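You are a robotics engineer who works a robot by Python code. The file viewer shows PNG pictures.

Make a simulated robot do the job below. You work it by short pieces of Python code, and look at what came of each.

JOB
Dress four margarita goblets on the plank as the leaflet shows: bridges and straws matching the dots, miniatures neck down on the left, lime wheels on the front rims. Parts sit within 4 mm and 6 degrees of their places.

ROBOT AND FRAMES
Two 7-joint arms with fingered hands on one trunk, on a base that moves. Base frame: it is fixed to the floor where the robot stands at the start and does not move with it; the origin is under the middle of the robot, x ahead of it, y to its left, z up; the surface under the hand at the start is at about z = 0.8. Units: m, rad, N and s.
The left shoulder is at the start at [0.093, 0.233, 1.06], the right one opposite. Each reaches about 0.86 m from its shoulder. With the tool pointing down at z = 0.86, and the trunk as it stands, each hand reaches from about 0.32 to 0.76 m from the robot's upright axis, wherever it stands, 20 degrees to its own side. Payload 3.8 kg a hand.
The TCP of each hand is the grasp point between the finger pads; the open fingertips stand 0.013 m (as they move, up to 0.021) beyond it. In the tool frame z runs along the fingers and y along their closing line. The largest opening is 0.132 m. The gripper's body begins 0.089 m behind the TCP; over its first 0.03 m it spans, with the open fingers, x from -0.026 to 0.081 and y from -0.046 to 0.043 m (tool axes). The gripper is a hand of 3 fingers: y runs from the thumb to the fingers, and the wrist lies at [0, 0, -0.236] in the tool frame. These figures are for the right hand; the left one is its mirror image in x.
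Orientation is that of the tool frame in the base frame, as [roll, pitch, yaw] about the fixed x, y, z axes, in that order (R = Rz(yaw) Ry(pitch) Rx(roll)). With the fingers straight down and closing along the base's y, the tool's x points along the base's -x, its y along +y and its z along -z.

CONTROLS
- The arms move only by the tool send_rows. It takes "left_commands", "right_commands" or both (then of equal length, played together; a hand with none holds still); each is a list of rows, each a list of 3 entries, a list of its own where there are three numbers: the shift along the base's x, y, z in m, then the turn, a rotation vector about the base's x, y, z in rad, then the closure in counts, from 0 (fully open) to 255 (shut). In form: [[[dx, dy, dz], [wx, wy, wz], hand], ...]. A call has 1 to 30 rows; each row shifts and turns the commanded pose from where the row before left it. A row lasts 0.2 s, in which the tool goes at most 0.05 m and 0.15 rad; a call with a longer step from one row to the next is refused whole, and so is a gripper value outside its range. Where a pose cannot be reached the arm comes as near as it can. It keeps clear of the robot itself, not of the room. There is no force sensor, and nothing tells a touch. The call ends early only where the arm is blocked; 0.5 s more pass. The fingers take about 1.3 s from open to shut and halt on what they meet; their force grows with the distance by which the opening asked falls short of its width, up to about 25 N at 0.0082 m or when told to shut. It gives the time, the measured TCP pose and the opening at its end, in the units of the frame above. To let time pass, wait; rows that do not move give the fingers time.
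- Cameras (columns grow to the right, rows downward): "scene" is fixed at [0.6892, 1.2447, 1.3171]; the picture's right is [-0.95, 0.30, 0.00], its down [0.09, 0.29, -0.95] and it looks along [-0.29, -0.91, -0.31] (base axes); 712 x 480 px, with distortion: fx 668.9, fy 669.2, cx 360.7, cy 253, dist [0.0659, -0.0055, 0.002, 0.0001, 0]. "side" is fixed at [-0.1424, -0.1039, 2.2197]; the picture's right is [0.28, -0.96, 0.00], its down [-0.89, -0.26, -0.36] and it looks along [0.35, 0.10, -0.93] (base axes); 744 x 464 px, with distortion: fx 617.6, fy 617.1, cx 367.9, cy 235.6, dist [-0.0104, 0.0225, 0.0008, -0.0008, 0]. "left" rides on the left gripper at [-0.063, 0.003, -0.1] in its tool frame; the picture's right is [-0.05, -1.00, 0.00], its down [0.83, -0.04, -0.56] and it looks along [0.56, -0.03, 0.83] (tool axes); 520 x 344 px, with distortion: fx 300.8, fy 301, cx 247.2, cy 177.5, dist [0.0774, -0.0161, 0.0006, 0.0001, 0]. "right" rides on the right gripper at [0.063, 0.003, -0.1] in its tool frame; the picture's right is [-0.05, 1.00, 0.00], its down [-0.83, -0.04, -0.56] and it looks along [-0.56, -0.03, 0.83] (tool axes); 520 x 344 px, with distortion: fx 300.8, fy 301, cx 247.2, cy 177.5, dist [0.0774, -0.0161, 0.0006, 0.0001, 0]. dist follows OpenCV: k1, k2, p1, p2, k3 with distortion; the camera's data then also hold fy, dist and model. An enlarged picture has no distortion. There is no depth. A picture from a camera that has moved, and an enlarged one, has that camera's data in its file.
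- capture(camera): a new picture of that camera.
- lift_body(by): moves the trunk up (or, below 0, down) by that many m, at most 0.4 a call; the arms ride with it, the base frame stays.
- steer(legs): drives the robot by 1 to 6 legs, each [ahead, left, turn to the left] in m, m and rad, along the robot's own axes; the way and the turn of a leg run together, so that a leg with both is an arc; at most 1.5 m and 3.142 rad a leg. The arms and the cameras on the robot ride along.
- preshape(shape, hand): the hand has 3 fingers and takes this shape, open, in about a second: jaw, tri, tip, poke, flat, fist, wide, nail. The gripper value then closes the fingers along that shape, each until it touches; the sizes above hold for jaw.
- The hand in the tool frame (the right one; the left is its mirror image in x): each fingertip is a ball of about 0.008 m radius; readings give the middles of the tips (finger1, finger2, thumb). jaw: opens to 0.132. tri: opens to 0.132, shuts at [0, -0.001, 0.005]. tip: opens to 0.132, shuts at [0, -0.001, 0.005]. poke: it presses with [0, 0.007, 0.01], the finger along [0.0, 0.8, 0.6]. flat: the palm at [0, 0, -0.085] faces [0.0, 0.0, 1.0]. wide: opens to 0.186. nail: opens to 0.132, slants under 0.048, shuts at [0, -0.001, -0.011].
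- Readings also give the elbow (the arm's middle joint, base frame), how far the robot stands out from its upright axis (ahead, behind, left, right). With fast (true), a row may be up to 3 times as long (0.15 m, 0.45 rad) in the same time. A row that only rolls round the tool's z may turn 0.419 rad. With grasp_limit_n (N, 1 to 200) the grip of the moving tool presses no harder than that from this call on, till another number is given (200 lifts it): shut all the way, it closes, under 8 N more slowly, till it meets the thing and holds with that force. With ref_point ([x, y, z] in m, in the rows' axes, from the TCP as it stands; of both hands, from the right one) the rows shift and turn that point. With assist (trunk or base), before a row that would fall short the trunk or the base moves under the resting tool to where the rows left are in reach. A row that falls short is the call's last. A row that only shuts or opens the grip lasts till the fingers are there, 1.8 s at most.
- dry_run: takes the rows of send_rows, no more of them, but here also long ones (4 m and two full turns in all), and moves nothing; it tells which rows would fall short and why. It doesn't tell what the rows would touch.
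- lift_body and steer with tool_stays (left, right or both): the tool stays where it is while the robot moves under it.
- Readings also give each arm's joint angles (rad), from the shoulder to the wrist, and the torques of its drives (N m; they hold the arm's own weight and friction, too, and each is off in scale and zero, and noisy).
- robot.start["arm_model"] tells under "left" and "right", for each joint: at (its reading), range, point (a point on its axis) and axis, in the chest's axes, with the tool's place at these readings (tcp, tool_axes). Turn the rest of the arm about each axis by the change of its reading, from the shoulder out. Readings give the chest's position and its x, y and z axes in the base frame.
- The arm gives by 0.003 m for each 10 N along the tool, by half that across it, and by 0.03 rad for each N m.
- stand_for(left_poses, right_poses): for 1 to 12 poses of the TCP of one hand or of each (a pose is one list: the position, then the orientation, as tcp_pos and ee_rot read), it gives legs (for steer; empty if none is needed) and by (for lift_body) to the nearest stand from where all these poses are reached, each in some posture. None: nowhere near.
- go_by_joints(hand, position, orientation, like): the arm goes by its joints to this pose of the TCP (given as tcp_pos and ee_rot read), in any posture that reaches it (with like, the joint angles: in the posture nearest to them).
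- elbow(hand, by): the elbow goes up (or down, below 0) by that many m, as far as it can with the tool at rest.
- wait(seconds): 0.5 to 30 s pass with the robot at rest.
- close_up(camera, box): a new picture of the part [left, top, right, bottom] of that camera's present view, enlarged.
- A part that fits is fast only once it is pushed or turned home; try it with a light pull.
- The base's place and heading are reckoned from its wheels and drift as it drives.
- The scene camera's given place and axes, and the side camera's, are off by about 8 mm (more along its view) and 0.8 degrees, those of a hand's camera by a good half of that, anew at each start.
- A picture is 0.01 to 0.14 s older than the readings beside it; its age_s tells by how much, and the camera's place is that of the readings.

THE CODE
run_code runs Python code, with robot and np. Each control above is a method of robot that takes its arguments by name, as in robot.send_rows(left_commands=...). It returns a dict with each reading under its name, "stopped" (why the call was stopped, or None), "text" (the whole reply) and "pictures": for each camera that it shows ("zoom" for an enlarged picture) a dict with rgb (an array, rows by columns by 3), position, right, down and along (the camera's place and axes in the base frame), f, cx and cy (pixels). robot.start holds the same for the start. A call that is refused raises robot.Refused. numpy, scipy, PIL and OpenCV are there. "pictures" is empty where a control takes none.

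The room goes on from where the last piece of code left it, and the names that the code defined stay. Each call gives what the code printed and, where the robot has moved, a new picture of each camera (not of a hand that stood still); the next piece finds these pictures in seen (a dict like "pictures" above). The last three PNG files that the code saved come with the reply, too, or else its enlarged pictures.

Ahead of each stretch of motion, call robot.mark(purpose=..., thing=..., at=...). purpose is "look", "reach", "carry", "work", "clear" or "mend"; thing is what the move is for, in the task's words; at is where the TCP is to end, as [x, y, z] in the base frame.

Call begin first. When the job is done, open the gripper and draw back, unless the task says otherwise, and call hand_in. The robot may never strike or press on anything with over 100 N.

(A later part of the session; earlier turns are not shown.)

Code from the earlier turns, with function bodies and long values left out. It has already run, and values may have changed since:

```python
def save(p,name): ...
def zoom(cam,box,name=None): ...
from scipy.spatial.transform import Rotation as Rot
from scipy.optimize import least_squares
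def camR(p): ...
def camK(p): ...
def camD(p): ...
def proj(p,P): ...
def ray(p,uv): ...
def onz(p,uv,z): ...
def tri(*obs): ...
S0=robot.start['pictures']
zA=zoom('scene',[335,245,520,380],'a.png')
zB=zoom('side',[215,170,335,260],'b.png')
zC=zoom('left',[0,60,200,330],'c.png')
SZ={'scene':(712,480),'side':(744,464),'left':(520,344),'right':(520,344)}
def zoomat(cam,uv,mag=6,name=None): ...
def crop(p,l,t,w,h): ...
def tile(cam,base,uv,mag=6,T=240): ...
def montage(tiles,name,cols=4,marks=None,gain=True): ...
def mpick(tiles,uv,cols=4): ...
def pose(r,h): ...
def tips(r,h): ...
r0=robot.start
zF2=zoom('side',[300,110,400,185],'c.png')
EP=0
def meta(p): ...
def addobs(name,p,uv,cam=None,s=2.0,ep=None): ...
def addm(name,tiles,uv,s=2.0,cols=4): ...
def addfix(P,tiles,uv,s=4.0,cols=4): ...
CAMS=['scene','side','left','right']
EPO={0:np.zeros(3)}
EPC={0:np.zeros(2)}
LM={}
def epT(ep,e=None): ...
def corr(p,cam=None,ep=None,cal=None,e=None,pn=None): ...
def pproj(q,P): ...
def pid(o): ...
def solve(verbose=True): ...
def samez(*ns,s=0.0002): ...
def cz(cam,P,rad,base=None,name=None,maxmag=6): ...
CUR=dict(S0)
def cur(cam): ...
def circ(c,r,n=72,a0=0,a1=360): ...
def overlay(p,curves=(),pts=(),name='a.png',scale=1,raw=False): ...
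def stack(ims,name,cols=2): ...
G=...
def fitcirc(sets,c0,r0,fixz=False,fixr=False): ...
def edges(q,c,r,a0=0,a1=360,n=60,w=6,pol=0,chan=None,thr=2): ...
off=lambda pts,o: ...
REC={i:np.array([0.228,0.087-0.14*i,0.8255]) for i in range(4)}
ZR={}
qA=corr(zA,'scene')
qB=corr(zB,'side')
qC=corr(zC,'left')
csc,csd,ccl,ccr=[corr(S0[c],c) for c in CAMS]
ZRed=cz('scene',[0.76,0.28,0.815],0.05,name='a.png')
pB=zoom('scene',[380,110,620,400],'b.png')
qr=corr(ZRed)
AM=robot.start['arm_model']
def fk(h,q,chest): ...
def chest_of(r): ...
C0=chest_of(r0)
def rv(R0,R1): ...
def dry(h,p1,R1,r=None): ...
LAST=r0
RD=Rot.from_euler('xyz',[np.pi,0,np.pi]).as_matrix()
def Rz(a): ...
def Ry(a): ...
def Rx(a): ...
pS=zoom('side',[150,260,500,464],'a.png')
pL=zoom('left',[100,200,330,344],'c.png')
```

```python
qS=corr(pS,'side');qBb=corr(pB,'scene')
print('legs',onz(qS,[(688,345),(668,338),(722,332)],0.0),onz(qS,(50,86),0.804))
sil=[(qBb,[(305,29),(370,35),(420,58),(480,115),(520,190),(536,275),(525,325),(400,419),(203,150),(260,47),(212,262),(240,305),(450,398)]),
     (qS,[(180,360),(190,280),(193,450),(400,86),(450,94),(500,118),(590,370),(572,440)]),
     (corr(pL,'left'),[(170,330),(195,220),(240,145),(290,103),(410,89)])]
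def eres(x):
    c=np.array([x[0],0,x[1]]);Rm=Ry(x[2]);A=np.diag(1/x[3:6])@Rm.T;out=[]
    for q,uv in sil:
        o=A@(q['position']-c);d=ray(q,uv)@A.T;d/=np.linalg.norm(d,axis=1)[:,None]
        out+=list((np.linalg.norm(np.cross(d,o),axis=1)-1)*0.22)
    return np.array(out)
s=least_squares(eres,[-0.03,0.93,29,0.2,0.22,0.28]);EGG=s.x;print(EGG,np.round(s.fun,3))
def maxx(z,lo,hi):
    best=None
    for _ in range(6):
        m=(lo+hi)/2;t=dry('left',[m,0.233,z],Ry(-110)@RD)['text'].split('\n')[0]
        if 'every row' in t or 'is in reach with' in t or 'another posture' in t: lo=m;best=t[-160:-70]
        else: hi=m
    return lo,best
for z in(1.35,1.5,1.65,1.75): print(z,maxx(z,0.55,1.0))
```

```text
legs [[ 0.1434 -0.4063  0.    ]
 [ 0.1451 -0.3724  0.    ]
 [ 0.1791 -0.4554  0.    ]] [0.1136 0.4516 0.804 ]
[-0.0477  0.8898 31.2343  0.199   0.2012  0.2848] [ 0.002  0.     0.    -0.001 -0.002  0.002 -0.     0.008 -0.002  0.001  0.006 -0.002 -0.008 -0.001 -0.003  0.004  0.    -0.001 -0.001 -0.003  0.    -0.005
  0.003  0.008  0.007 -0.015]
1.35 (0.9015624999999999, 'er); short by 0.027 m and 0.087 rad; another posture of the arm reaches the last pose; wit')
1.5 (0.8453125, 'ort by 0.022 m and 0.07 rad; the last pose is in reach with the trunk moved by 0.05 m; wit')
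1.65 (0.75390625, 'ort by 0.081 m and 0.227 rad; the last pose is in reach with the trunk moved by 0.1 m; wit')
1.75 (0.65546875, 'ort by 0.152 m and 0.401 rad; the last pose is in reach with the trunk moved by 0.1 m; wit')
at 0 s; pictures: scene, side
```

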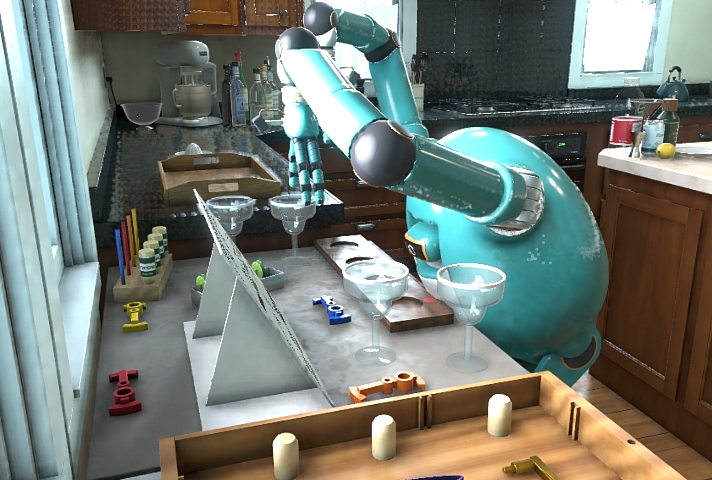

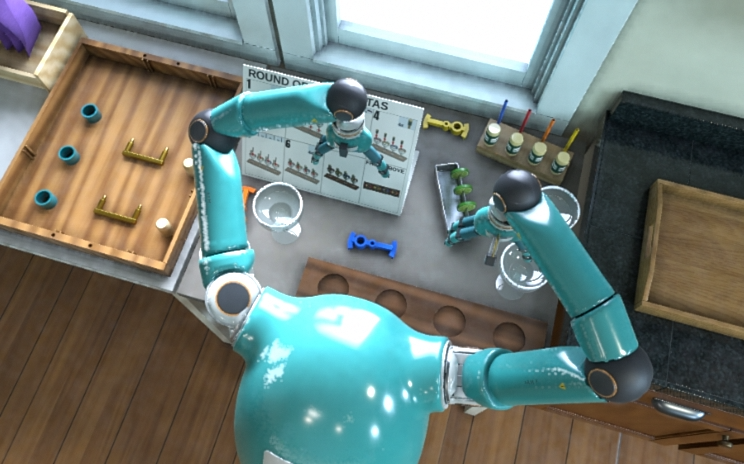

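```python
def onplane(q,uv,P0,n):
    d=ray(q,uv);o=np.array(q['position']);n=np.array(n,float);t=((np.array(P0)-o)@n)/(d@n);r=o+d*t[:,None]
    return r[0] if len(r)==1 else r
qF=corr(zF2,'side');pl,Rl=pose(r0,'left')
print('thumb',(onplane(qF,[(532,336),(567,386)],pl-[.009,0,0],[1,0,0])-pl)@Rl)
print('finger',(onplane(qF,[(180,272),(157,311)],pl-[.021,0,0],[1,0,0])-pl)@Rl)
LIM={h:np.array(AM[h]['range']) for h in AM}
def chest_at(bx,by,hd,lift=0.0):
    pit=29.07-110*lift;cp=np.array([0.0466-0.22*lift,0,1.0494+lift])
    return Rz(hd)@cp+[bx,by,0],Rz(hd)@Ry(pit)
def ik(h,p,R,ch,q0,extra=None,w=0.02):
    def res(q):
        pp,RRm,pts,ax=fk(h,q,ch)
        r=[(pp-p)*30,rv(RRm,R)*6,(q-q0)*w]
        if extra: r.append(extra(q,pts))
        return np.concatenate(r)
    lo,hi=LIM[h][:,0]+0.02,LIM[h][:,1]-0.02
    s=least_squares(res,np.clip(q0,lo+1e-3,hi-1e-3),bounds=(lo,hi),max_nfev=60)
    pp,RRm,pts,ax=fk(h,s.x,ch)
    return s.x,np.linalg.norm(pp-p),np.linalg.norm(rv(RRm,R)),pts
def d_leaf(P):
    P=np.atleast_2d(P);a=np.array([0.458,0.806]);b=np.array([0.611,1.066]);v=b-a
    t=np.clip(((P[:,[0,2]]-a)@v)/(v@v),0,1);d=np.linalg.norm(P[:,[0,2]]-a-t[:,None]*v,axis=1)
    dy=np.maximum(0,np.maximum(-0.015-P[:,1],P[:,1]-0.407));return np.hypot(d,dy)-0.002
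def seg(a,b,n=14): return a+np.linspace(0,1,n)[:,None]*(b-a)
def armclear(pts,f): return min((f(seg(pts[1],pts[3]))-0.047).min(),(f(seg(pts[3],pts[5],30))-np.linspace(0.045,0.037,30)).min())
qL0=np.array(r0['left_joint angles']);qR0=np.array(r0['right_joint angles'])
up=lambda q,pts:np.array([(1.6-pts[3][2])*0.8])
Pred=np.array([0.7563,0.215,0.820])
for st in [(-.055,.1,-60,0),(-.055,.15,-60,0),(-.05,.1,-50,0),(-.025,.05,-45,.1),(-.03,.1,-50,.1),(-.03,.1,-60,.1),(-.04,.1,-60,.05)]:
    ch=chest_at(*st)
    for yaw in(90,-90):
        q,e,er,pts=ik('left',Pred,Rz(yaw)@RD,ch,qL0,up);print(st,yaw,round(e,4),round(er,3),q.round(2),'sh',pts[1].round(3),'el',pts[3].round(3),'clr',round(armclear(pts,d_leaf),3))
```

```text
thumb [[ 0.009  -0.0574 -0.045 ]
 [ 0.009  -0.0699 -0.0161]]
finger [[ 0.021   0.0594 -0.05  ]
 [ 0.021   0.07   -0.0176]]
(-0.055, 0.1, -60, 0) 90 0.0004 0.002 [-0.2   2.21 -0.67  1.01 -0.08  1.07 -0.04] sh [0.186 0.169 1.042] el [0.48  0.201 1.173] clr 0.005
(-0.055, 0.1, -60, 0) -90 0.0004 0.003 [ 0.37  2.09 -0.88  1.04 -0.51  1.12 -2.98] sh [0.191 0.16  1.037] el [0.477 0.244 1.162] clr -0.0
(-0.055, 0.15, -60, 0) 90 0.0004 0.002 [-0.34  2.28 -0.5   1.01 -0.06  1.06  0.04] sh [0.184 0.221 1.044] el [0.481 0.224 1.174] clr 0.006
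(-0.055, 0.15, -60, 0) -90 0.0004 0.002 [-0.19  2.19 -0.46  1.02 -0.3   1.08 -2.98] sh [0.186 0.219 1.042] el [0.481 0.25  1.171] clr 0.004
(-0.05, 0.1, -50, 0) 90 0.0001 0.0 [ 2.45  1.77 -2.55  1.02 -0.95  1.23  0.36] sh [0.187 0.179 1.064] el [0.48  0.293 1.141] clr -0.01
(-0.05, 0.1, -50, 0) -90 0.0001 0.0 [ 2.45  1.77 -2.55  1.02 -0.95  1.23 -2.78] sh [0.187 0.179 1.064] el [0.48  0.293 1.141] clr -0.01
(-0.025, 0.05, -45, 0.1) 90 0.0003 0.001 [ 1.85  1.47 -2.55  0.97 -0.53  0.94  0.17] sh [0.191 0.167 1.161] el [0.501 0.242 1.212] clr 0.025
(-0.025, 0.05, -45, 0.1) -90 0.0003 0.001 [ 1.85  1.47 -2.55  0.97 -0.53  0.94 -2.97] sh [0.191 0.167 1.161] el [0.501 0.242 1.212] clr 0.025
(-0.03, 0.1, -50, 0.1) 90 0.0003 0.001 [ 1.86  1.52 -2.55  1.02 -0.57  0.92  0.25] sh [0.195 0.198 1.161] el [0.508 0.262 1.217] clr 0.028
(-0.03, 0.1, -50, 0.1) -90 0.0003 0.001 [ 1.86  1.52 -2.55  1.02 -0.57  0.92 -2.89] sh [0.195 0.198 1.161] el [0.508 0.262 1.217] clr 0.028
(-0.03, 0.1, -60, 0.1) 90 0.0002 0.001 [ 1.83  1.8  -2.55  1.1  -0.63  0.89  0.23] sh [0.209 0.157 1.16 ] el [0.511 0.254 1.224] clr 0.032
(-0.03, 0.1, -60, 0.1) -90 0.0002 0.001 [ 1.83  1.8  -2.55  1.1  -0.63  0.89 -2.91] sh [0.209 0.157 1.16 ] el [0.511 0.254 1.224] clr 0.032
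(-0.04, 0.1, -60, 0.05) 90 0.0004 0.002 [-0.61  2.2  -0.36  1.05 -0.07  0.95 -0.02] sh [0.192 0.182 1.099] el [0.496 0.207 1.206] clr 0.022
(-0.04, 0.1, -60, 0.05) -90 0.0004 0.002 [-0.36  2.07 -0.34  1.07 -0.43  0.98 -2.98] sh [0.194 0.18  1.095] el [0.494 0.244 1.199] clr 0.018
at 0 s; pictures: none, as the robot has not moved
```

```python
for xb in(-0.09,-0.12):
  ch=chest_at(xb,0,0)
  for h,q0,yaw,Ps in [('left',qL0,-45,[G[1],REC[0],G[2],REC[1]]),('right',qR0,45,[G[3],REC[2],G[4],REC[3]]),('right',qR0,-45,[G[3],REC[2],G[4],REC[3]])]:
    q=q0
    for P in Ps:
        for z in(1.02,0.957):
            q,e,er,pts=ik(h,np.r_[P[:2],z],Rz(yaw)@RD,ch,q,w=0.05)
            if z>1: print(xb,h,yaw,P[:2],z,round(e,4),round(er,3),q.round(2),'el',pts[3].round(3))
dn=lambda yaw:list(Rot.from_matrix(Rz(yaw)@RD).as_euler('xyz'))
print(robot.stand_for(left_poses=[[P[0]+.1,P[1],z]+dn(-45) for P in [G[1],REC[0],G[2],REC[1]] for z in(.957,1.02)],right_poses=[[P[0]+.1,P[1],z]+dn(45) for P in [G[3],REC[2],G[4],REC[3]] for z in(.957,1.02)])['text'])
```

```text
-0.09 left -45 [0.202  0.3209] 1.02 0.0 0.0 [ 2.29  2.01 -1.08  2.36 -0.88  1.86 -1.37] el [0.029 0.542 1.154]
-0.09 left -45 [0.2255 0.087 ] 1.02 0.0 0.0 [ 2.57  1.15 -1.29  2.23 -0.9   1.59 -0.69] el [0.232 0.385 1.233]
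-0.09 left -45 [0.3418 0.247 ] 1.02 0.0 0.0 [ 2.4   1.52 -1.37  1.98 -1.09  1.77 -1.33] el [0.171 0.481 1.183]
-0.09 left -45 [ 0.2255 -0.053 ] 1.02 0.0 0.0 [ 2.68  0.7  -1.38  1.9  -0.93  1.5  -0.59] el [0.259 0.244 1.261]
-0.09 right 45 [ 0.3586 -0.3151] 1.02 0.0 0.0 [ 0.2   2.41  0.49  1.74 -0.81  1.49  1.32] el [ 0.091 -0.448  1.261]
-0.09 right 45 [ 0.2255 -0.193 ] 1.02 0.0 0.0 [ 0.46  2.47  0.62  2.22 -0.62  1.38  1.78] el [ 0.049 -0.432  1.291]
-0.09 right 45 [ 0.5064 -0.3517] 1.02 0.0073 0.042 [-0.75  2.55  1.56  0.98 -1.27  1.78  1.09] el [ 0.208 -0.416  1.173]
-0.09 right 45 [ 0.2255 -0.333 ] 1.02 0.0 0.0 [-0.67  1.88  1.8   2.16 -0.99  1.88  1.71] el [ 0.038 -0.541  1.15 ]
-0.09 right -45 [ 0.3586 -0.3151] 1.02 0.0 0.0 [ 0.31  2.55  0.26  1.75 -0.67  1.38  2.77] el [ 0.08  -0.418  1.291]
-0.09 right -45 [ 0.2255 -0.193 ] 1.02 0.0147 0.155 [ 0.68  2.55  0.27  2.21 -0.46  1.28  2.98] el [ 0.011 -0.424  1.303]
-0.09 right -45 [ 0.5064 -0.3517] 1.02 0.0074 0.042 [-0.75  2.55  1.56  0.98 -1.27  1.77  2.67] el [ 0.208 -0.416  1.173]
-0.09 right -45 [ 0.2255 -0.333 ] 1.02 0.0196 0.156 [-1.13  1.74  2.15  2.14 -0.98  1.76  2.98] el [-0.006 -0.546  1.159]
-0.12 left -45 [0.202  0.3209] 1.02 0.0 0.0 [ 2.2   1.94 -1.04  2.28 -0.94  1.85 -1.39] el [0.022 0.538 1.157]
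-0.12 left -45 [0.2255 0.087 ] 1.02 0.0 0.0 [ 2.48  1.13 -1.24  2.14 -0.96  1.65 -0.74] el [0.215 0.383 1.216]
-0.12 left -45 [0.3418 0.247 ] 1.02 0.0 0.0 [ 2.33  1.46 -1.31  1.86 -1.14  1.8  -1.37] el [0.16  0.471 1.176]
-0.12 left -45 [ 0.2255 -0.053 ] 1.02 0.0 0.0 [ 2.6   0.69 -1.34  1.82 -0.99  1.57 -0.64] el [0.243 0.245 1.241]
-0.12 right 45 [ 0.3586 -0.3151] 1.02 0.0 0.0 [ 0.09  2.48  0.52  1.61 -0.78  1.47  1.24] el [ 0.082 -0.429  1.266]
-0.12 right 45 [ 0.2255 -0.193 ] 1.02 0.0 0.0 [ 0.37  2.51  0.62  2.12 -0.64  1.36  1.71] el [ 0.034 -0.42   1.295]
-0.12 right 45 [ 0.5064 -0.3517] 1.02 0.0193 0.112 [-0.77  2.55  1.57  0.97 -1.29  1.7   1.08] el [ 0.179 -0.416  1.17 ]
-0.12 right 45 [ 0.2255 -0.333 ] 1.02 0.0 0.0 [-0.69  1.95  1.77  2.07 -1.04  1.87  1.67] el [ 0.027 -0.533  1.156]
-0.12 right -45 [ 0.3586 -0.3151] 1.02 0.0 0.0 [ 0.15  2.55  0.4   1.62 -0.7   1.41  2.76] el [ 0.077 -0.414  1.28 ]
-0.12 right -45 [ 0.2255 -0.193 ] 1.02 0.0139 0.144 [ 0.54  2.55  0.35  2.12 -0.51  1.28  2.98] el [ 0.007 -0.419  1.303]
-0.12 right -45 [ 0.5064 -0.3517] 1.02 0.0193 0.113 [-0.77  2.55  1.56  0.97 -1.29  1.7   2.65] el [ 0.179 -0.416  1.17 ]
-0.12 right -45 [ 0.2255 -0.333 ] 1.02 0.0001 0.001 [ 0.95  2.31 -0.08  2.13 -0.8   1.54  2.98] el [-0.028 -0.49   1.245]
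legs: [[0.0, -0.075, 0.0], [0.0, 0.0, 0.262]]
by: 0.0
at 0 s; pictures: scene, side
```

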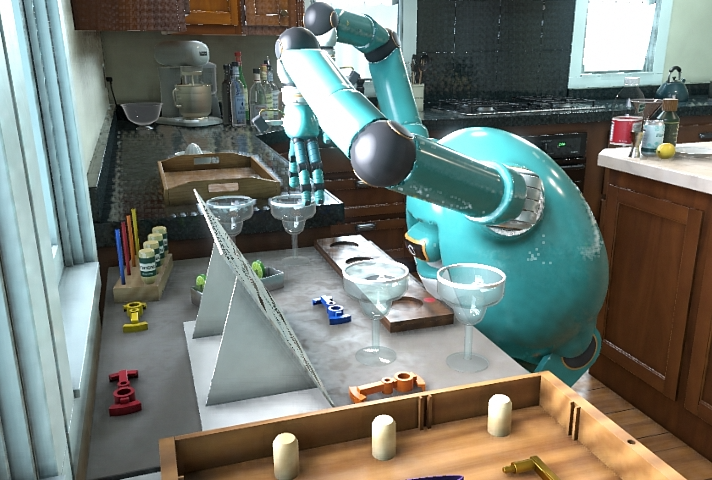

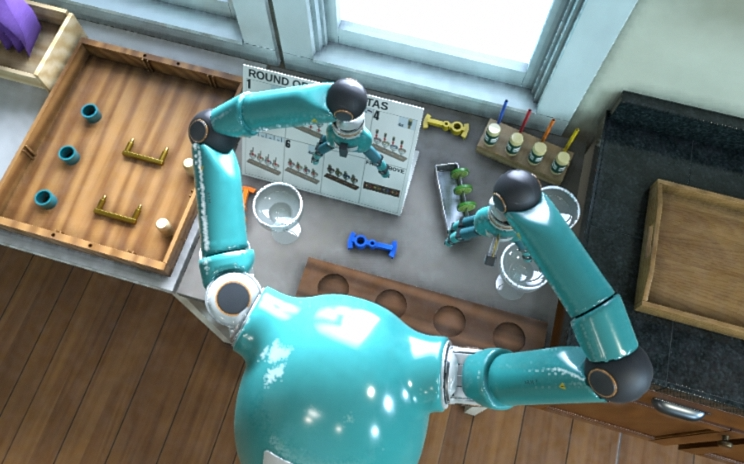

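```python
def fkj(h,q,ch):
    p,R,pts,ax=fk(h,q,ch);J=np.r_[np.cross(ax,p-pts).T,ax.T];return p,R,pts,J
def ikf(h,p,R,ch,q0,it=60,null=None):
    q=np.array(q0,float);lo,hi=LIM[h][:,0]+0.02,LIM[h][:,1]-0.02
    for k in range(it):
        pp,Rm,pts,J=fkj(h,q,ch);e=np.r_[p-pp,0.25*rv(Rm,R)];J=J.copy();J[3:]*=0.25
        if np.linalg.norm(e)<2e-5: break
        free=np.ones(7,bool)
        for _ in range(3):
            Jf=J*free;dq=Jf.T@np.linalg.solve(Jf@Jf.T+1e-5*np.eye(6),e)
            bad=free&(((q<=lo+1e-6)&(dq<0))|((q>=hi-1e-6)&(dq>0)))
            if not bad.any(): break
            free&=~bad
        m=np.abs(dq).max();dq*=min(1,0.3/max(m,1e-9));q=np.clip(q+dq,lo,hi)
    pp,Rm,pts,J=fkj(h,q,ch)
    return q,np.linalg.norm(np.r_[p-pp,0.25*rv(Rm,R)]),pts
rng=np.random.default_rng(0)
def iks(h,p,R,ch,n=60):
    out=[]
    for _ in range(n):
        q0=rng.uniform(LIM[h][:,0],LIM[h][:,1]);q,e,pts=ikf(h,np.array(p),R,ch,q0)
        if e<3e-4: out.append((q,pts,np.minimum(q-LIM[h][:,0],LIM[h][:,1]-q).min()))
    return sorted(out,key=lambda o:-o[2])
for st in [(-.09,0,0,0),(-.09,-.05,0,0),(-.09,0,0,.1),(-.09,-.05,0,.1)]:
    ch=chest_at(*st);print(st)
    for P in(G[4],REC[3]):
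        o=iks('right',np.r_[P[:2],1.0],Rz(45)@RD,ch)
        for q,pts,m in o[:3]: print('  ',P[:2],q.round(2),pts[3].round(3),round(m,2))
```

```text
(-0.09, 0, 0, 0)
   [ 0.5064 -0.3517] [ 2.52  1.29 -1.89  1.19  2.03 -1.64 -2.01] [ 0.219 -0.428  1.202] 0.36
   [ 0.5064 -0.3517] [ 2.46  1.3  -1.77  1.19  1.97 -1.68 -1.99] [ 0.222 -0.433  1.192] 0.32
   [ 0.5064 -0.3517] [ 2.4   1.31 -1.68  1.19 -1.21  1.71  1.17] [ 0.224 -0.435  1.184] 0.29
   [ 0.2255 -0.333 ] [ 1.22  2.28 -0.31  2.28  2.31 -1.54 -1.67] [-0.02  -0.504  1.226] 0.24
   [ 0.2255 -0.333 ] [ 1.32  2.2  -0.35  2.28 -0.87  1.61  1.53] [-0.007 -0.519  1.205] 0.23
   [ 0.2255 -0.333 ] [ 1.36  2.17 -0.38  2.28 -0.88  1.63  1.55] [-0.003 -0.522  1.199] 0.23
(-0.09, -0.05, 0, 0)
   [ 0.5064 -0.3517] [ 2.52  1.23 -1.84  1.25 -1.11  1.63  1.26] [ 0.231 -0.463  1.205] 0.37
   [ 0.5064 -0.3517] [ 2.61  1.21 -2.01  1.25  2.12 -1.57 -1.92] [ 0.226 -0.455  1.221] 0.36
   [ 0.5064 -0.3517] [2.65 0.13 2.09 1.25 1.08 1.61 0.05] [ 0.269 -0.172  1.211] 0.32
   [ 0.2255 -0.333 ] [-0.17  1.99  1.28  2.25  2.2  -1.74 -1.29] [ 0.064 -0.576  1.168] 0.26
   [ 0.2255 -0.333 ] [ 0.48  2.03  0.62  2.27  2.26 -1.68 -1.33] [ 0.053 -0.572  1.184] 0.24
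   [ 0.2255 -0.333 ] [-0.53  1.99  1.63  2.24  2.17 -1.76 -1.27] [ 0.068 -0.577  1.163] 0.24
(-0.09, 0, 0, 0.1)
   [ 0.5064 -0.3517] [ 2.24  1.16 -2.12  1.2   2.17 -1.33 -2.07] [ 0.219 -0.412  1.292] 0.45
   [ 0.5064 -0.3517] [ 1.83  1.21 -1.36  1.21 -1.39  1.62  1.19] [ 0.222 -0.443  1.218] 0.39
   [ 0.5064 -0.3517] [ 2.28  0.18  2.21  1.2   1.16  1.44 -0.01] [ 0.279 -0.16   1.265] 0.36
   [ 0.2255 -0.333 ] [-0.72  1.91  1.21  2.3  -1.24  1.48  1.65] [ 0.011 -0.541  1.253] 0.22
   [ 0.2255 -0.333 ] [-0.57  1.91  1.07  2.3   1.91 -1.49 -1.49] [ 0.012 -0.542  1.252] 0.21
   [ 0.2255 -0.333 ] [-0.36  1.91  0.87  2.31 -1.22  1.49  1.65] [ 0.012 -0.542  1.25 ] 0.21
(-0.09, -0.05, 0, 0.1)
   [ 0.5064 -0.3517] [ 2.11  1.14 -1.81  1.26  1.99 -1.42 -1.89] [ 0.23  -0.462  1.268] 0.58
   [ 0.5064 -0.3517] [ 2.07  1.15 -1.74  1.26 -1.19  1.45  1.27] [ 0.231 -0.465  1.26 ] 0.55
   [ 0.5064 -0.3517] [ 2.06  1.15 -1.73  1.26 -1.19  1.46  1.27] [ 0.231 -0.465  1.26 ] 0.55
   [ 0.2255 -0.333 ] [-0.85  2.05  1.37  2.33 -1.22  1.43  1.82] [ 0.05  -0.573  1.268] 0.18
   [ 0.2255 -0.333 ] [-0.69  2.06  1.22  2.34 -1.2   1.41  1.81] [ 0.049 -0.572  1.274] 0.18
   [ 0.2255 -0.333 ] [-0.63  2.06  1.15  2.34  1.95 -1.4  -1.33] [ 0.048 -0.571  1.277] 0.17
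at 0 s; pictures: none, as the robot has not moved
```

```python
def show(r):
    global LAST
    LAST=r
    print('stopped',r['stopped'],'t',r['time_s'],'base',r['robot x, y, heading'],'chest',r['chest position'],np.round(np.degrees(np.arcsin(-r['chest axes'][0][2])),1))
    for h in('left','right'):
        print(h,r[h+'_tcp_pos'],r[h+'_ee_rot'],'open',r[h+'_opening'],'q',r[h+'_joint angles'],'el',r[h+'_elbow'])
    if r['stopped']: print(r['text'][:600])
robot.mark(purpose='reach',thing='goblets (stand back from the plank)',at=[0.338,0.099,1.076])
r=robot.steer(legs=[[-0.09,0,0]]);show(r)
r=robot.lift_body(by=0.1,tool_stays='both');show(r);print(r['stands out'],r['trunk travel left (down, up)'])
```

```text
stopped None t 1.7 base [-0.092, -0.0057, -0.006] chest [-0.0441, 0.0, 1.0497] 29.1
left [0.3361, 0.0981, 1.0753] [-3.141, -0.002, 3.142] open 0.1319 q [2.288, 0.995, -0.939, 1.766, -1.119, 2.011, -0.12] el [0.2786, 0.3558, 1.1754]
right [0.2159, -0.2115, 1.13] [-3.141, -0.001, 3.141] open 0.1322 q [0.682, 2.56, 0.518, 1.93, -0.44, 1.674, 2.386] el [0.0013, -0.4163, 1.3092]
stopped None t 3.9 base [-0.0922, -0.0057, -0.006] chest [-0.0822, -0.001, 1.1553] 15.1
left [0.3367, 0.0977, 1.0735] [3.14, -0.003, 3.14] open 0.1319 q [1.89, 0.96, -1.098, 1.838, -1.292, 1.766, -0.229] el [0.2458, 0.3749, 1.2455]
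right [0.2158, -0.2115, 1.1296] [-3.141, -0.002, -3.141] open 0.1322 q [0.202, 2.569, 0.501, 2.136, -0.565, 1.293, 2.349] el [-0.0032, -0.4054, 1.4229]
[0.516, 0.28, 0.438, 0.481] [-0.45, 0.032]
at 4 s; pictures: scene, right, left, side
```

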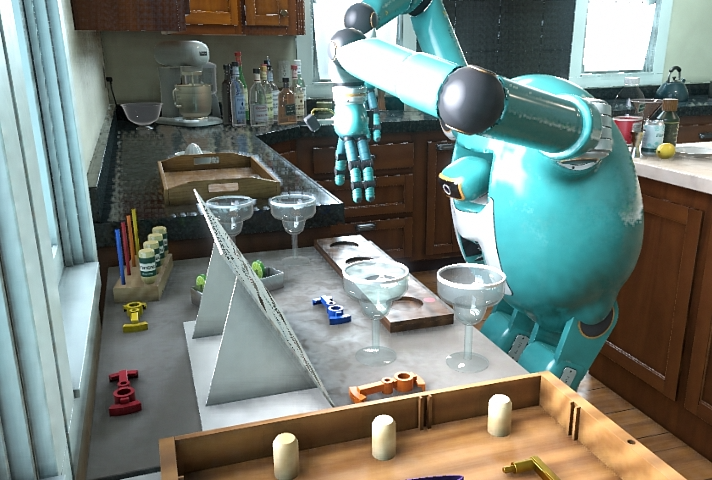

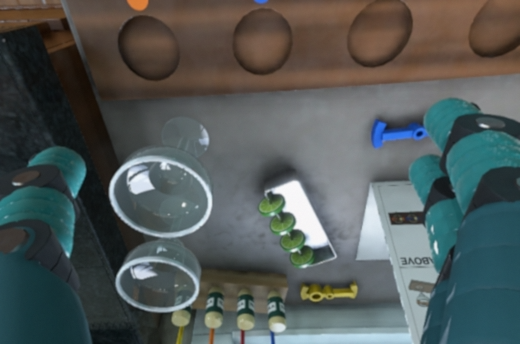

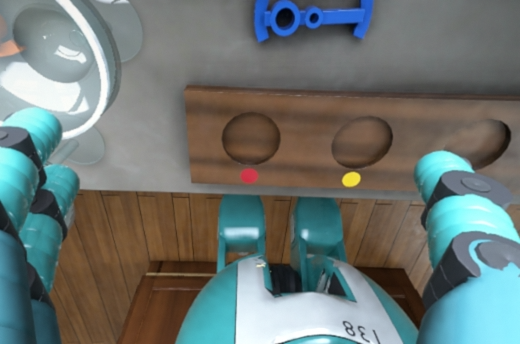

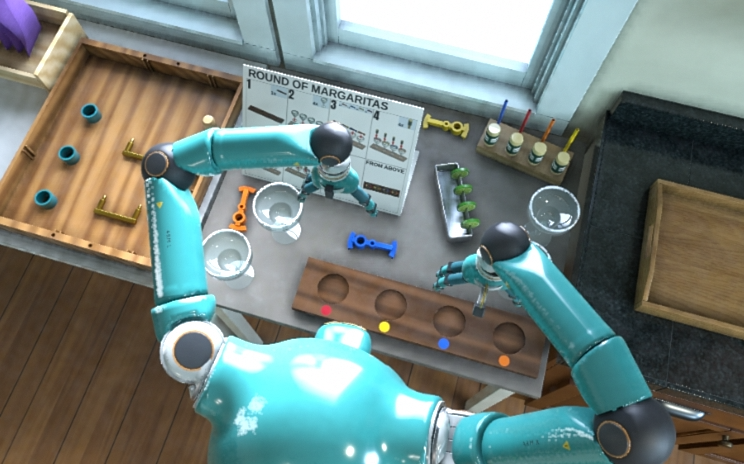

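```python
def refresh(cams=CAMS):
    for c in cams:
        CUR[c]=robot.capture(camera=c)['pictures'][c];CUR[c]['cam']=c;CUR[c]['ep']=EP
EP=1;EPO[1]=np.zeros(3);EPC[1]=np.array([0.25,0.0])
refresh()
CIRC={}
for i,n in enumerate('RYBO'):
    CIRC['dot'+n]=(np.array([0.1709,0.0873-0.1403*i,0.8256]),0.012)
    CIRC['rec%d'%i]=(np.array([0.2257,0.0876-0.1403*i,0.8255]),0.0375)
def lmpos(n): return LM.get(n,CIRC[n][0])
def detect(p,n,c=None,r=None,wmm=(3,1.5,1.0),a0=0,a1=360,pol=0,chan=None,fixr=False):
    q=corr(p);c=lmpos(n).copy() if c is None else np.array(c,float);r=CIRC[n][1] if r is None else r
    ppm=q['f']/((c-q['position'])@q['along'])/1000
    if chan is None and n.startswith('dot'): chan={'R':[1,-1,0],'Y':[.5,.5,-1],'B':[-1,0,1],'O':[1,0,-1]}[n[3]];pol=-1
    for w in wmm:
        ee=edges(q,c,r,a0,a1,w=max(2.5,w*ppm),pol=pol,chan=chan,thr=1)
        if len(ee)<15: return None
        c,r,e=fitcirc([(q,ee)],c,r,True,fixr)
    return c,r,e,len(ee)
def inview(cam,P,m=8):
    q=corr(cur(cam),cam,EP)
    if (P-q['position'])@q['along']<0.03: return False
    c=camR(q)@(P-q['position'])
    if np.hypot(c[0],c[1])/c[2]>1.2: return False
    u,v=proj(q,P)[0];W,H=SZ[cam];return m<u<W-m and m<v<H-m
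def autoobs(cam,names,add=True,wmm=(3,1.5,1.0),ims=None):
    for n in names:
        P=lmpos(n)
        if not inview(cam,P): continue
        p=cz(cam,P,CIRC[n][1]+0.012);d=detect(p,n,wmm=wmm)
        if d is None: print(cam,n,'none');continue
        c,r,e,k=d;q=corr(p);ppm=q['f']/((c-q['position'])@q['along'])/1000
        ok=e<0.3 and abs(r-CIRC[n][1])<0.0008 and k>30
        print(cam,n,'d',((c-P)*1000).round(1)[:2],'r',round(r,4),'e',round(e,2),k,'ok' if ok else 'REJ')
        if ok and add: addobs(n,p,proj(q,c)[0],cam,s=max(1.0,0.25*ppm))
        if ims is not None: ims.append(overlay(p,[circ(c,r)],name=None))
autoobs('left',list(CIRC),add=False);autoobs('right',list(CIRC),add=False);autoobs('side',list(CIRC),add=False)
zoom('side',[240,60,335,130],'a.png');zoom('side',[325,80,425,175],'b.png')
```

```text
left dotR d [-1.   1.1] r 0.012 e 0.01 60 ok
left rec0 d [-1.3  0.7] r 0.0374 e 0.1 60 ok
left dotY d [-1.1  0.8] r 0.0121 e 0.01 60 ok
left rec1 d [-1.3  0.5] r 0.0375 e 0.1 60 ok
left dotB none
left rec2 d [-1.3  0.3] r 0.0375 e 0.14 44 ok
right rec0 d [0.3 0.8] r 0.0375 e 0.16 31 ok
right rec1 d [0.1 0.6] r 0.0374 e 0.11 53 ok
right rec2 d [-0.1  0.3] r 0.0375 e 0.13 59 ok
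right rec3 d [-0.4 -0.3] r 0.0375 e 0.12 59 ok
side dotR d [0.7 0.4] r 0.012 e 0.02 60 ok
side rec0 d [0.2 0.1] r 0.0374 e 0.09 60 ok
side dotY d [0.8 0.4] r 0.0121 e 0.02 60 ok
side rec1 d [0.2 0. ] r 0.0374 e 0.09 60 ok
side dotB d [0.9 0.2] r 0.0121 e 0.02 60 ok
side rec2 d [ 0.4 -0.2] r 0.0373 e 0.13 60 ok
side dotO d [ 0.9 -0. ] r 0.0121 e 0.02 60 ok
side rec3 d [ 0.4 -0.3] r 0.0373 e 0.13 60 ok
at 4 s; pictures: a.png, b.png
```

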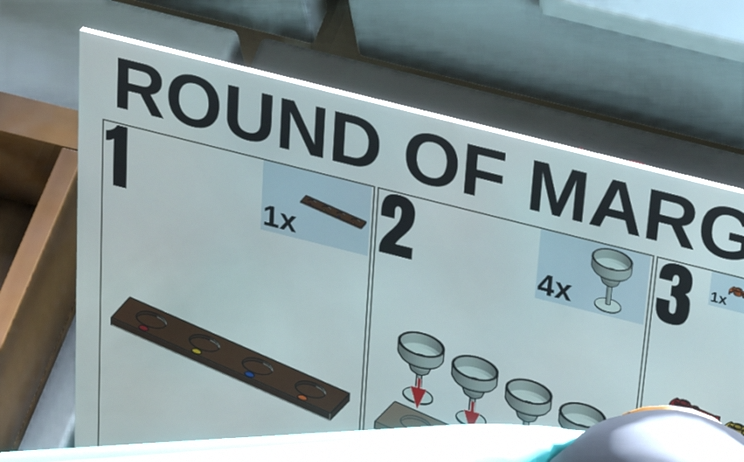

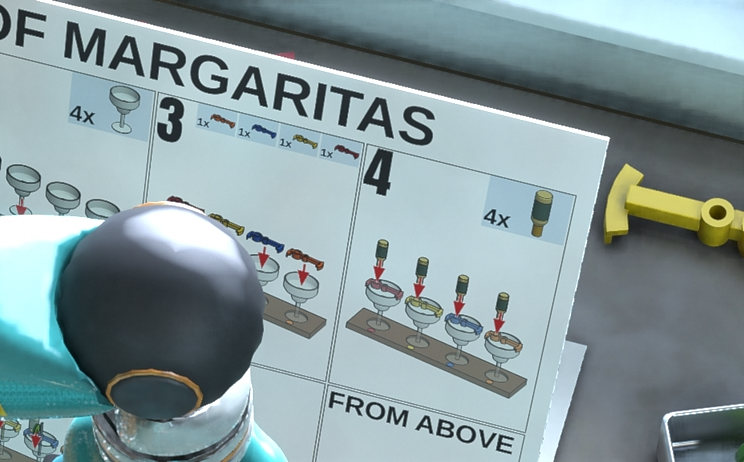

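```python
import io,contextlib
def quiet(f,*a,**k):
    with contextlib.redirect_stdout(io.StringIO()): return f(*a,**k)
for k in [(0,'left'),(1,'left')]:
    p=ZR[k];d=detect(p,'rec%d'%k[0]);addobs('rec%d'%k[0],p,proj(corr(p),d[0])[0],'left',s=1.0,ep=0)
for c in('left','right','side'): quiet(autoobs,c,list(CIRC))
for n in('b','y','o','r'):
    CIRC[n+'B']=(LM.get(n+'B',np.array([0.3375,0.364,0.8228])),0.0095);CIRC[n+'S']=(LM[n+'S'],0.0045)
ims=[]
autoobs('left',['bB','bS'],ims=ims,wmm=(2,1));autoobs('right',['yB','yS'],ims=ims,wmm=(2,1));autoobs('side',['bB','bS','yB','yS','oB','oS'],ims=ims,add=False,wmm=(2,1))
autoobs('scene',['dotR','rec0'],add=False)
samez('pFL','dotR','dotY','rec0','rec1','rec2','rec3')
LMr={n:LM.pop(n) for n in('rB','rS')}
_=solve()
stack(ims[:4],'a.png')
def fitrim(c0,cams,keep=None,w=(4,2,1.2),fixz=True):
    ps=[cz(c,c0,0.066) for c in cams];c=np.array(c0,float);r=0.0555
    for ww in w:
        sets=[]
        for p in ps:
            q=corr(p);ppm=q['f']/((c-q['position'])@q['along'])/1000
            a=np.degrees(np.arctan2(*(c-q['position'])[[1,0]]))
            sets.append((q,edges(q,c,r,a-95,a+95,w=ww*ppm,pol=-1,thr=3)))
        c,r,e=fitcirc(sets,c,r,fixz,True)
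    if keep is not None: keep+=[overlay(p,[circ(c,r)],name=None) for p in ps]
    return c,e,[len(s[1]) for s in sets]
ims=[]
for g,cams in {1:['side','scene'],2:['side','scene'],3:['right','scene'],4:['right','side','scene']}.items():
    print(g,G[g],fitrim(G[g],cams,ims,fixz=False))
stack(ims[:4],'b.png');stack(ims[4:8],'c.png')
```

```text
left bB d [-1.1  0.3] r 0.0099 e 0.01 60 ok
left bS d [-1.3  0.4] r 0.0048 e 0.01 60 ok
right yB d [ 2.2 -0.1] r 0.0098 e 0.02 60 ok
right yS d [2.  0.2] r 0.0046 e 0.02 60 ok
side bB d [ 0.3 -0. ] r 0.0098 e 0.01 60 ok
side bS d [0.2 0.2] r 0.0047 e 0.01 60 ok
side yB d [0.1 0.1] r 0.0098 e 0.01 60 ok
side yS d [-0.2  0.2] r 0.0047 e 0.0 60 ok
side oB d [-0.3  2. ] r 0.0097 e 0.01 60 ok
side oS d [ 0.5 -1.1] r 0.0046 e 0.0 60 ok
scene dotR d [-0.1 -0.6] r 0.012 e 0.02 60 ok
scene rec0 d [-0.4 -0.4] r 0.0377 e 0.11 59 ok
rms 0.3371677771906956
scene [ 0.0013 -0.0083 -0.0106  0.0076  0.0018  0.0095] [0.0031 0.0019 0.0041 0.0014 0.0024 0.0015]
side [-0.0011  0.0007 -0.0082 -0.0005  0.0013  0.0004] [0.0036 0.0032 0.0037 0.0024 0.0026 0.0022]
left [ 0.0001  0.0006  0.0029  0.0022 -0.0045  0.0073] [0.0009 0.0009 0.0008 0.003  0.0025 0.0022]
right [ 0.0002  0.0021 -0.0001  0.0044 -0.0011  0.0065] [0.0009 0.0007 0.0009 0.0017 0.0025 0.0022]
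bB [0.361  0.0601 0.8229] [0.0007 0.0007 0.0011]
bS [0.3628 0.031  0.8229] [0.0007 0.0007 0.0011]
dotR [0.1712 0.0878 0.8258] [0.0009 0.0009 0.0012]
dotY [ 0.1714 -0.0527  0.8258] [0.0009 0.0009 0.0012]
lfBR [ 0.4578 -0.0149  0.8058] [0.0008 0.0008 0.0014]
lfBase [ 0.6505 -0.0143  0.8039] [0.0012 0.0011 0.0013]
lfTL [0.6075 0.4072 1.0659] [0.0012 0.0017 0.0009]
lfTR [ 0.6083 -0.0148  1.066 ] [0.0011 0.0011 0.0009]
oS [0.3658 0.3708 0.8229] [0.001  0.0015 0.0011]
pFL [0.285  0.1678 0.8257] [0.0008 0.0009 0.0012]
pFLb [0.2849 0.1683 0.8042] [0.0009 0.001  0.0014]
pFR [ 0.286  -0.4136  0.8257] [0.0014 0.0018 0.0012]
pNL [0.1558 0.1679 0.8257] [0.0011 0.0011 0.0012]
rec0 [0.2257 0.0878 0.8257] [0.0008 0.0008 0.0012]
rec1 [ 0.2258 -0.0527  0.8257] [0.0008 0.0008 0.0012]
rec2 [ 0.2259 -0.1932  0.8257] [0.0009 0.001  0.0012]
rec3 [ 0.2258 -0.3338  0.8257] [0.0011 0.0014 0.0012]
stB [ 0.7586 -0.192   0.9556] [0.0016 0.0013 0.0009]
stO [ 0.7373 -0.3104  0.9556] [0.0018 0.0014 0.001 ]
stY [ 0.7268 -0.37    0.9557] [0.0019 0.0016 0.001 ]
yB [ 0.7394 -0.0926  0.8229] [0.0015 0.0012 0.0011]
yS [ 0.7392 -0.0636  0.8229] [0.0015 0.0012 0.0011]
ep 1 [ 0.0009 -0.0005  0.0016] [0.0006 0.0006 0.0016]
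1 [0.202  0.3209 0.9615] (array([0.2018, 0.3195, 0.9618]), 0.133178537757279, [40, 60])
2 [0.3418 0.247  0.9615] (array([0.3422, 0.2475, 0.9619]), 0.13976060389539288, [57, 44])
3 [ 0.3586 -0.3151  0.9623] (array([ 0.3589, -0.3161,  0.963 ]), 0.15749449486969413, [60, 60])
4 [ 0.5064 -0.3517  0.9619] (array([ 0.5066, -0.3521,  0.9627]), 0.17179592393329693, [60, 60, 60])
at 4 s; pictures: a.png, b.png, c.png
```

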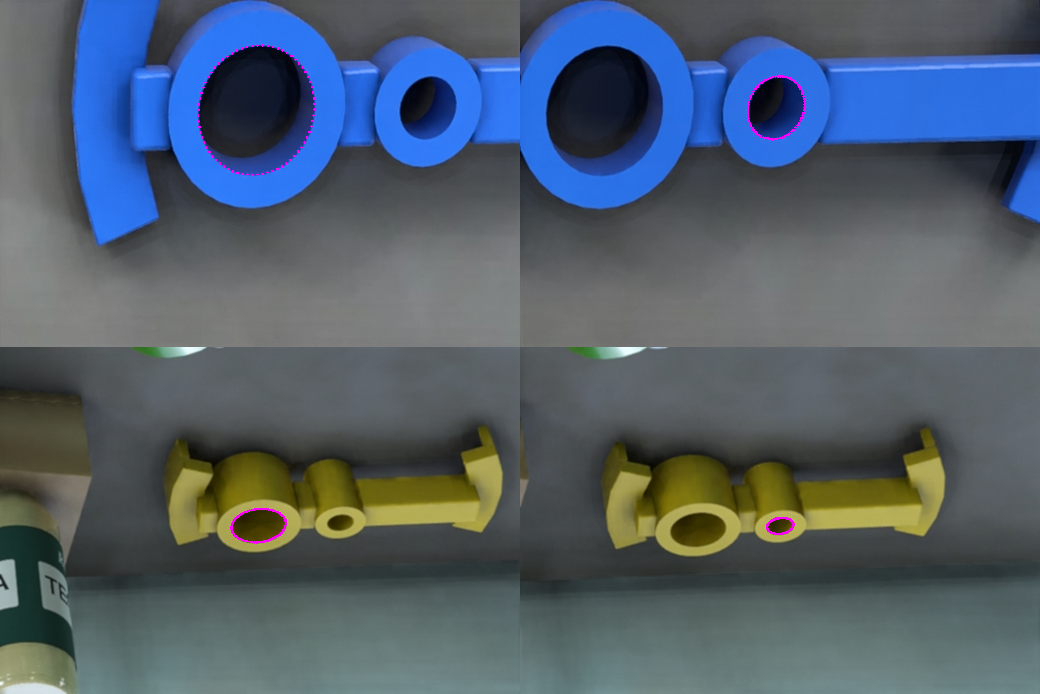

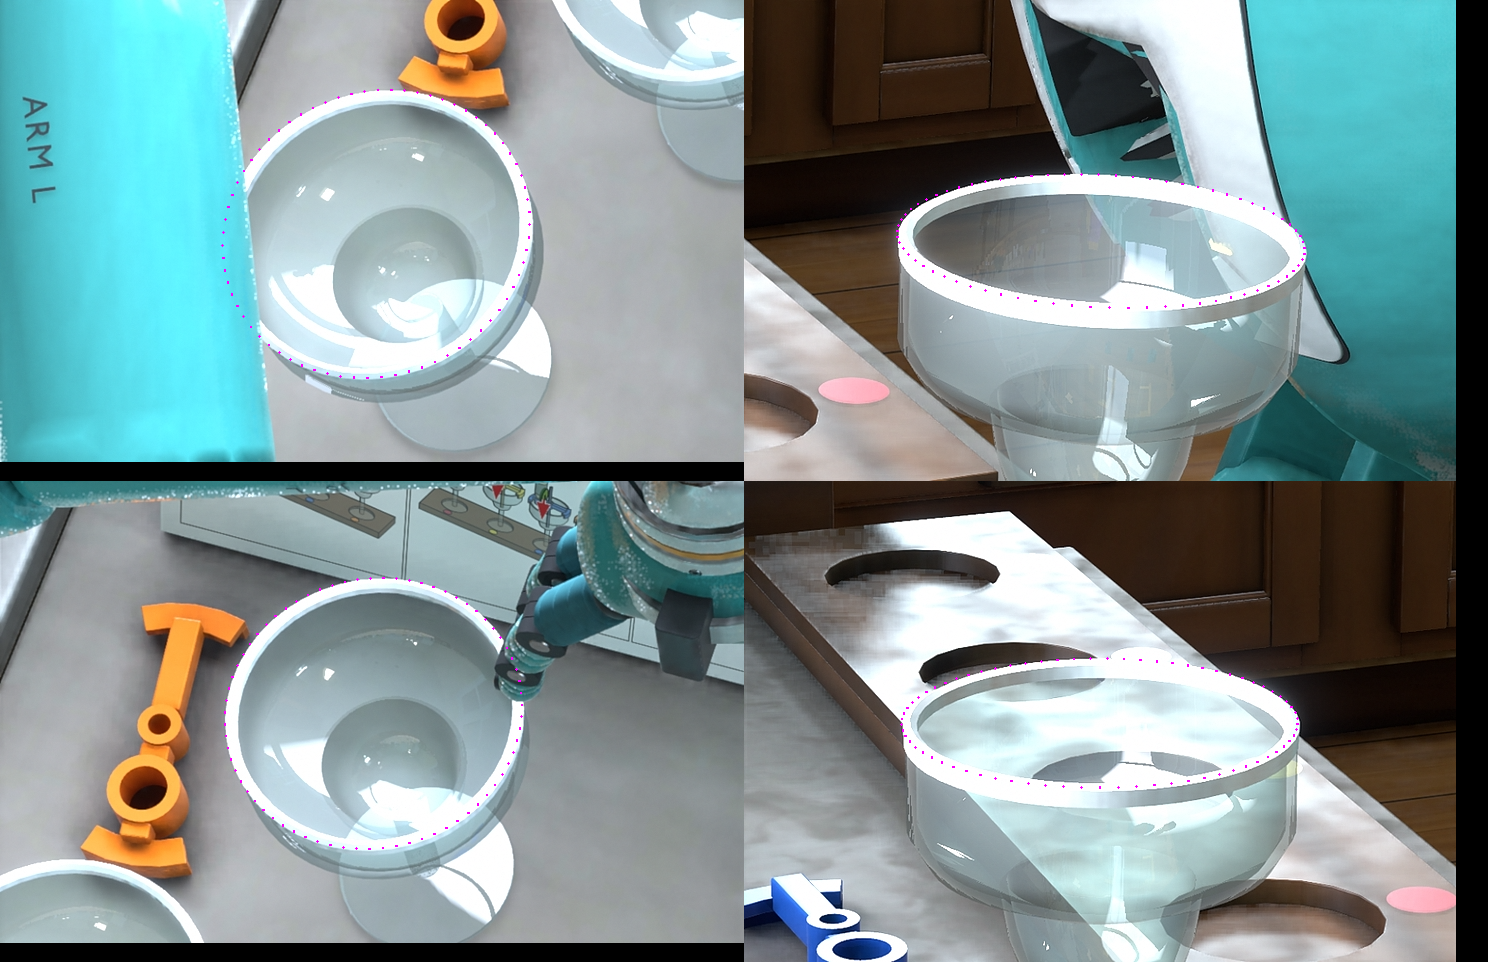

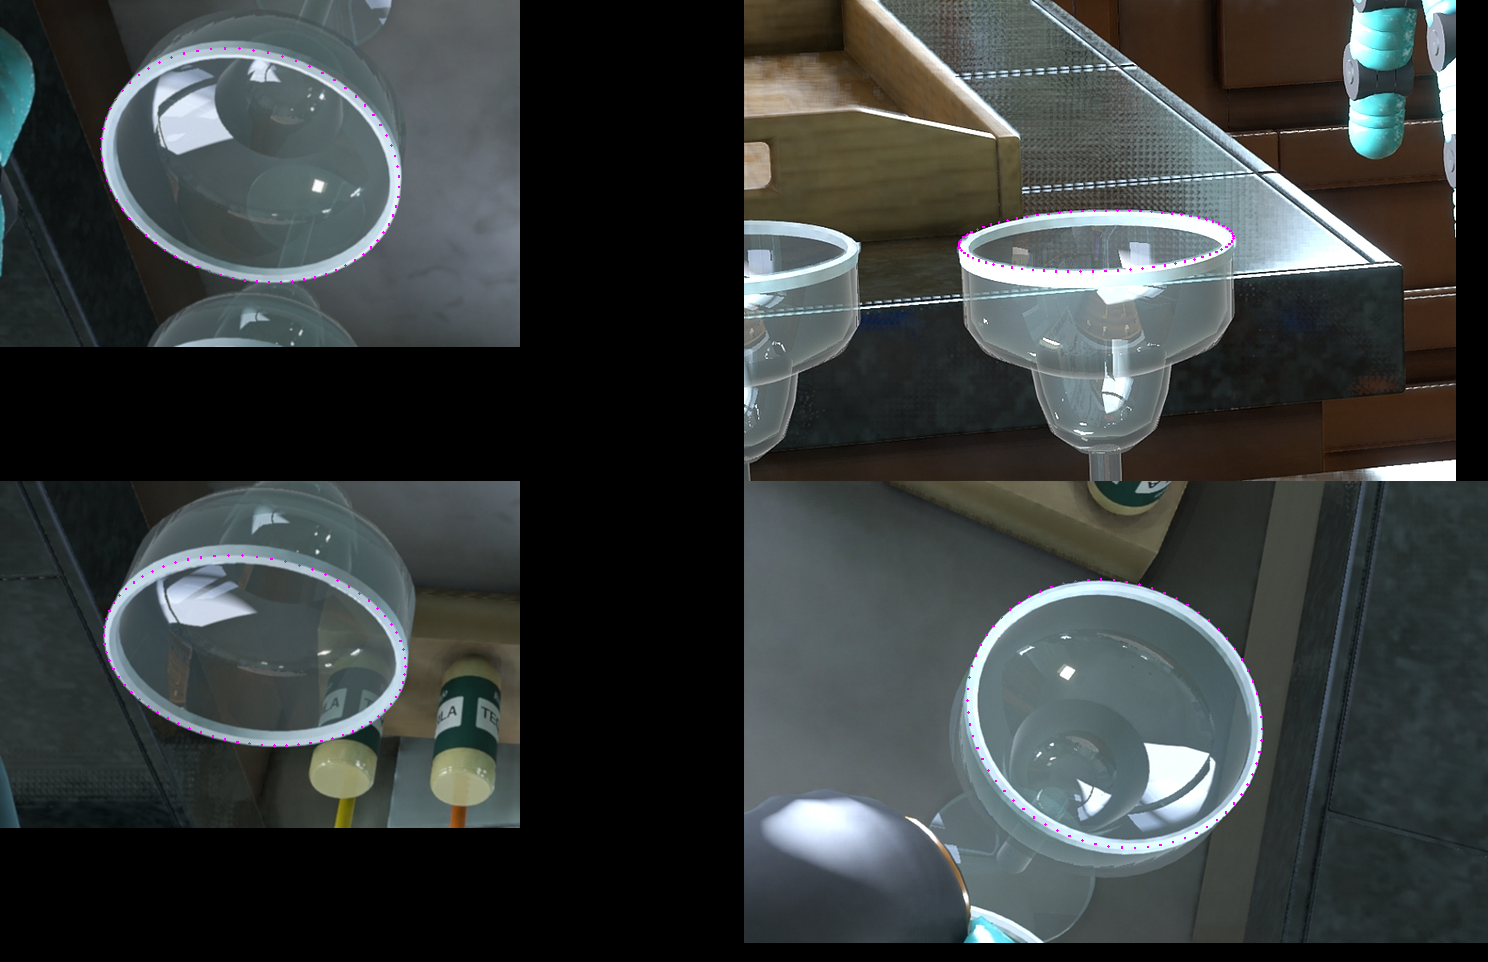

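```python
G={1:np.array([0.2018,0.3197,0.9623]),2:np.array([0.3422,0.2473,0.9623]),3:np.array([0.3589,-0.3160,0.9623]),4:np.array([0.5066,-0.3521,0.9623])}
for i in range(4): REC[i]=LM['rec%d'%i].copy()
def w2r(P,R=None):
    Rz_,t=epT(EP);p=Rz_.T@(np.array(P,float)-t)
    return p if R is None else (p,Rz_.T@R)
def wpose(h,r=None):
    p,R=pose(r or LAST,h);Rz_,t=epT(EP);return Rz_@p+t,Rz_@R
def wtips(h):
    p,R=wpose(h);return np.array(LAST[h+'_fingertips'])@R.T+p
GRIP={'left':0,'right':0}
def cnt(o): return int(round(np.clip(255*(1-o/0.132),0,255)))
def dense(h,wps,start=None):
    "wps: list of dict(p,R,g,b(blend radius),v(m/row)). returns dense samples"
    p0,R0=start or wpose(h);P=[p0];Rs=[R0];Gs=[GRIP[h]];V=[];B=[0]
    for w in wps:
        P.append(np.array(w.get('p',P[-1]),float));Rs.append(w.get('R',Rs[-1]));Gs.append(w.get('g',Gs[-1]));V.append(w.get('v',0.04));B.append(w.get('b',0.03))
    n=len(wps);L=[max(np.linalg.norm(P[i+1]-P[i]),1e-6) for i in range(n)]
    def lin(u):
        i=min(int(u),n-1);f=u-i
        return P[i]+f*(P[i+1]-P[i])
    U=np.linspace(0,n,n*200+1);pts=[];rs=[];gs=[];vs=[]
    for u in U:
        i=min(int(u),n-1);f=u-i;p=lin(u);k=int(round(u))
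        if 0<k<n and B[k]>0:
            a=min(B[k]/L[k-1],0.5);b=min(B[k]/L[k],0.5)
            if k-a<u<k+b:
                t=(u-(k-a))/(2*a) if u<k else 0.5+(u-k)/(2*b)
                p=(1-t)**2*lin(k-a)+2*t*(1-t)*P[k]+t*t*lin(k+b)
        pts.append(p);rs.append(Rot.from_rotvec(f*rv(Rs[i],Rs[i+1])).as_matrix()@Rs[i]);gs.append(Gs[i]+f*(Gs[i+1]-Gs[i]));vs.append(V[i])
    pts=np.array(pts);rs=np.array(rs);gs=np.array(gs);vs=np.array(vs)
    dp=np.linalg.norm(np.diff(pts,axis=0),axis=1);dr=Rot.from_matrix(rs[1:]@rs[:-1].transpose(0,2,1)).magnitude()
    dt=np.maximum(np.maximum(dp/vs[1:],dr/0.125),np.abs(np.diff(gs))/40)+1e-7
    # ease: limit acceleration along path
    ds=np.maximum(dp,dr*0.3)+1e-9;v=ds/dt;acc=0.014;v[0]=min(v[0],0.004);v[-1]=min(v[-1],0.002)
    for i in range(1,len(v)): v[i]=min(v[i],np.sqrt(v[i-1]**2+2*acc*ds[i]))
    for i in range(len(v)-2,-1,-1): v[i]=min(v[i],np.sqrt(v[i+1]**2+2*acc*0.8*ds[i]))
    T=np.r_[0,np.cumsum(ds/v)]
    return dict(T=T,p=pts,R=rs,g=gs)
def sample(d,n):
    t=np.linspace(0,d['T'][-1],n+1);idx=np.interp(t,d['T'],np.arange(len(d['T'])));i=np.round(idx).astype(int)
    p=np.c_[[np.interp(idx,np.arange(len(d['T'])),d['p'][:,k]) for k in range(3)]].T
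    return p,d['R'][i],d['g'][i]
def mkrows(plans,hold=0):
    D={h:dense(h,w) for h,w in plans.items()};n=max(1,int(np.ceil(max(d['T'][-1] for d in D.values()))));out={};Rz_,_=epT(EP);smp={}
    for h,d in D.items():
        p,R,g=sample(d,n);smp[h]=(p,R)
        out[h]=[[list(map(float,Rz_.T@(p[i+1]-p[i]))),list(map(float,Rz_.T@rv(R[i],R[i+1]))),int(round(g[i+1]))] for i in range(n)]
        out[h]+=[[[0,0,0],[0,0,0],out[h][-1][2]]]*hold
    return out,smp
def check(**plans):
    rows,_=mkrows(plans);n=len(next(iter(rows.values())))
    if n>30:
        k=int(np.ceil(n/30))
        for h in rows:
            rr=rows[h];new=[]
            for i in range(0,n,k):
                R=np.eye(3)
                for x in rr[i:i+k]: R=Rot.from_rotvec(x[1]).as_matrix()@R
                new.append([list(map(float,np.sum([x[0] for x in rr[i:i+k]],0))),list(map(float,Rot.from_matrix(R).as_rotvec())),rr[min(i+k,n)-1][2]])
            rows[h]=new
    t=robot.dry_run(**{h+'_commands':v for h,v in rows.items()})['text'];print(n,'rows:','\n'.join(l for l in t.split('\n') if 'fingertips' not in l))
    return 'every row is in reach' in t
def go(hold=0,lim=None,**plans):
    rows,smp=mkrows(plans,hold);n=len(next(iter(rows.values())))
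    for i in range(0,n,30):
        kw={h+'_commands':v[i:i+30] for h,v in rows.items()}
        if lim: kw['grasp_limit_n']=lim
        r=robot.send_rows(**kw)
        if r['stopped']: break
    for h in rows: GRIP[h]=rows[h][-1][2]
    show(r)
    for h in rows:
        p,R=wpose(h);print('  err',h,((p-smp[h][0][-1])*1000).round(1),np.degrees(rv(smp[h][1][-1],R)).round(2),'n',n)
    return r
def grip(lim=None,n=1,**gs):
    kw={h+'_commands':[[[0,0,0],[0,0,0],int(g)]]*n for h,g in gs.items()}
    if lim: kw['grasp_limit_n']=lim
    r=robot.send_rows(**kw);GRIP.update(gs);show(r)
    for h in gs: print(h,r[h+'_fingertips'])
    return r
RL=Rz(-45)@RD;RRt=Rz(45)@RD;ZG_=0.958
at=lambda P,z:np.array([P[0],P[1],z])
pl=dict(left=[dict(p=at(G[1],1.01),R=RL,b=0.025),dict(p=at(G[1],ZG_),v=0.015)],right=[dict(p=at(G[3],1.01),R=RRt,b=0.025),dict(p=at(G[3],ZG_),v=0.015)])
check(**pl)
full=dict(left=pl['left']+[dict(p=at(G[1],ZG_+.035),b=.01),dict(p=at(REC[0],ZG_+.035),b=.01),dict(p=at(REC[0],ZG_+.013))],right=pl['right']+[dict(p=at(G[3],ZG_+.035),b=.01),dict(p=at(REC[2],ZG_+.035),b=.01),dict(p=at(REC[2],ZG_+.013))])
check(**full)
check(right=full['right']+[dict(p=at(REC[2],1.02)),dict(p=at(G[4],1.01)),dict(p=at(G[4],ZG_))])
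```

```text
13 rows: every row is in reach
21 rows: every row is in reach
29 rows: right hand would fall short: row 25, 26, 27 (row 25: joint 1, 2 at its end (1 is at the shoulder); short by 0.026 m and 0.0 rad; another posture of the arm reaches the last pose; with assist the robot looks for a place from which the rows are in reach)
at 4 s; pictures: scene, side
```

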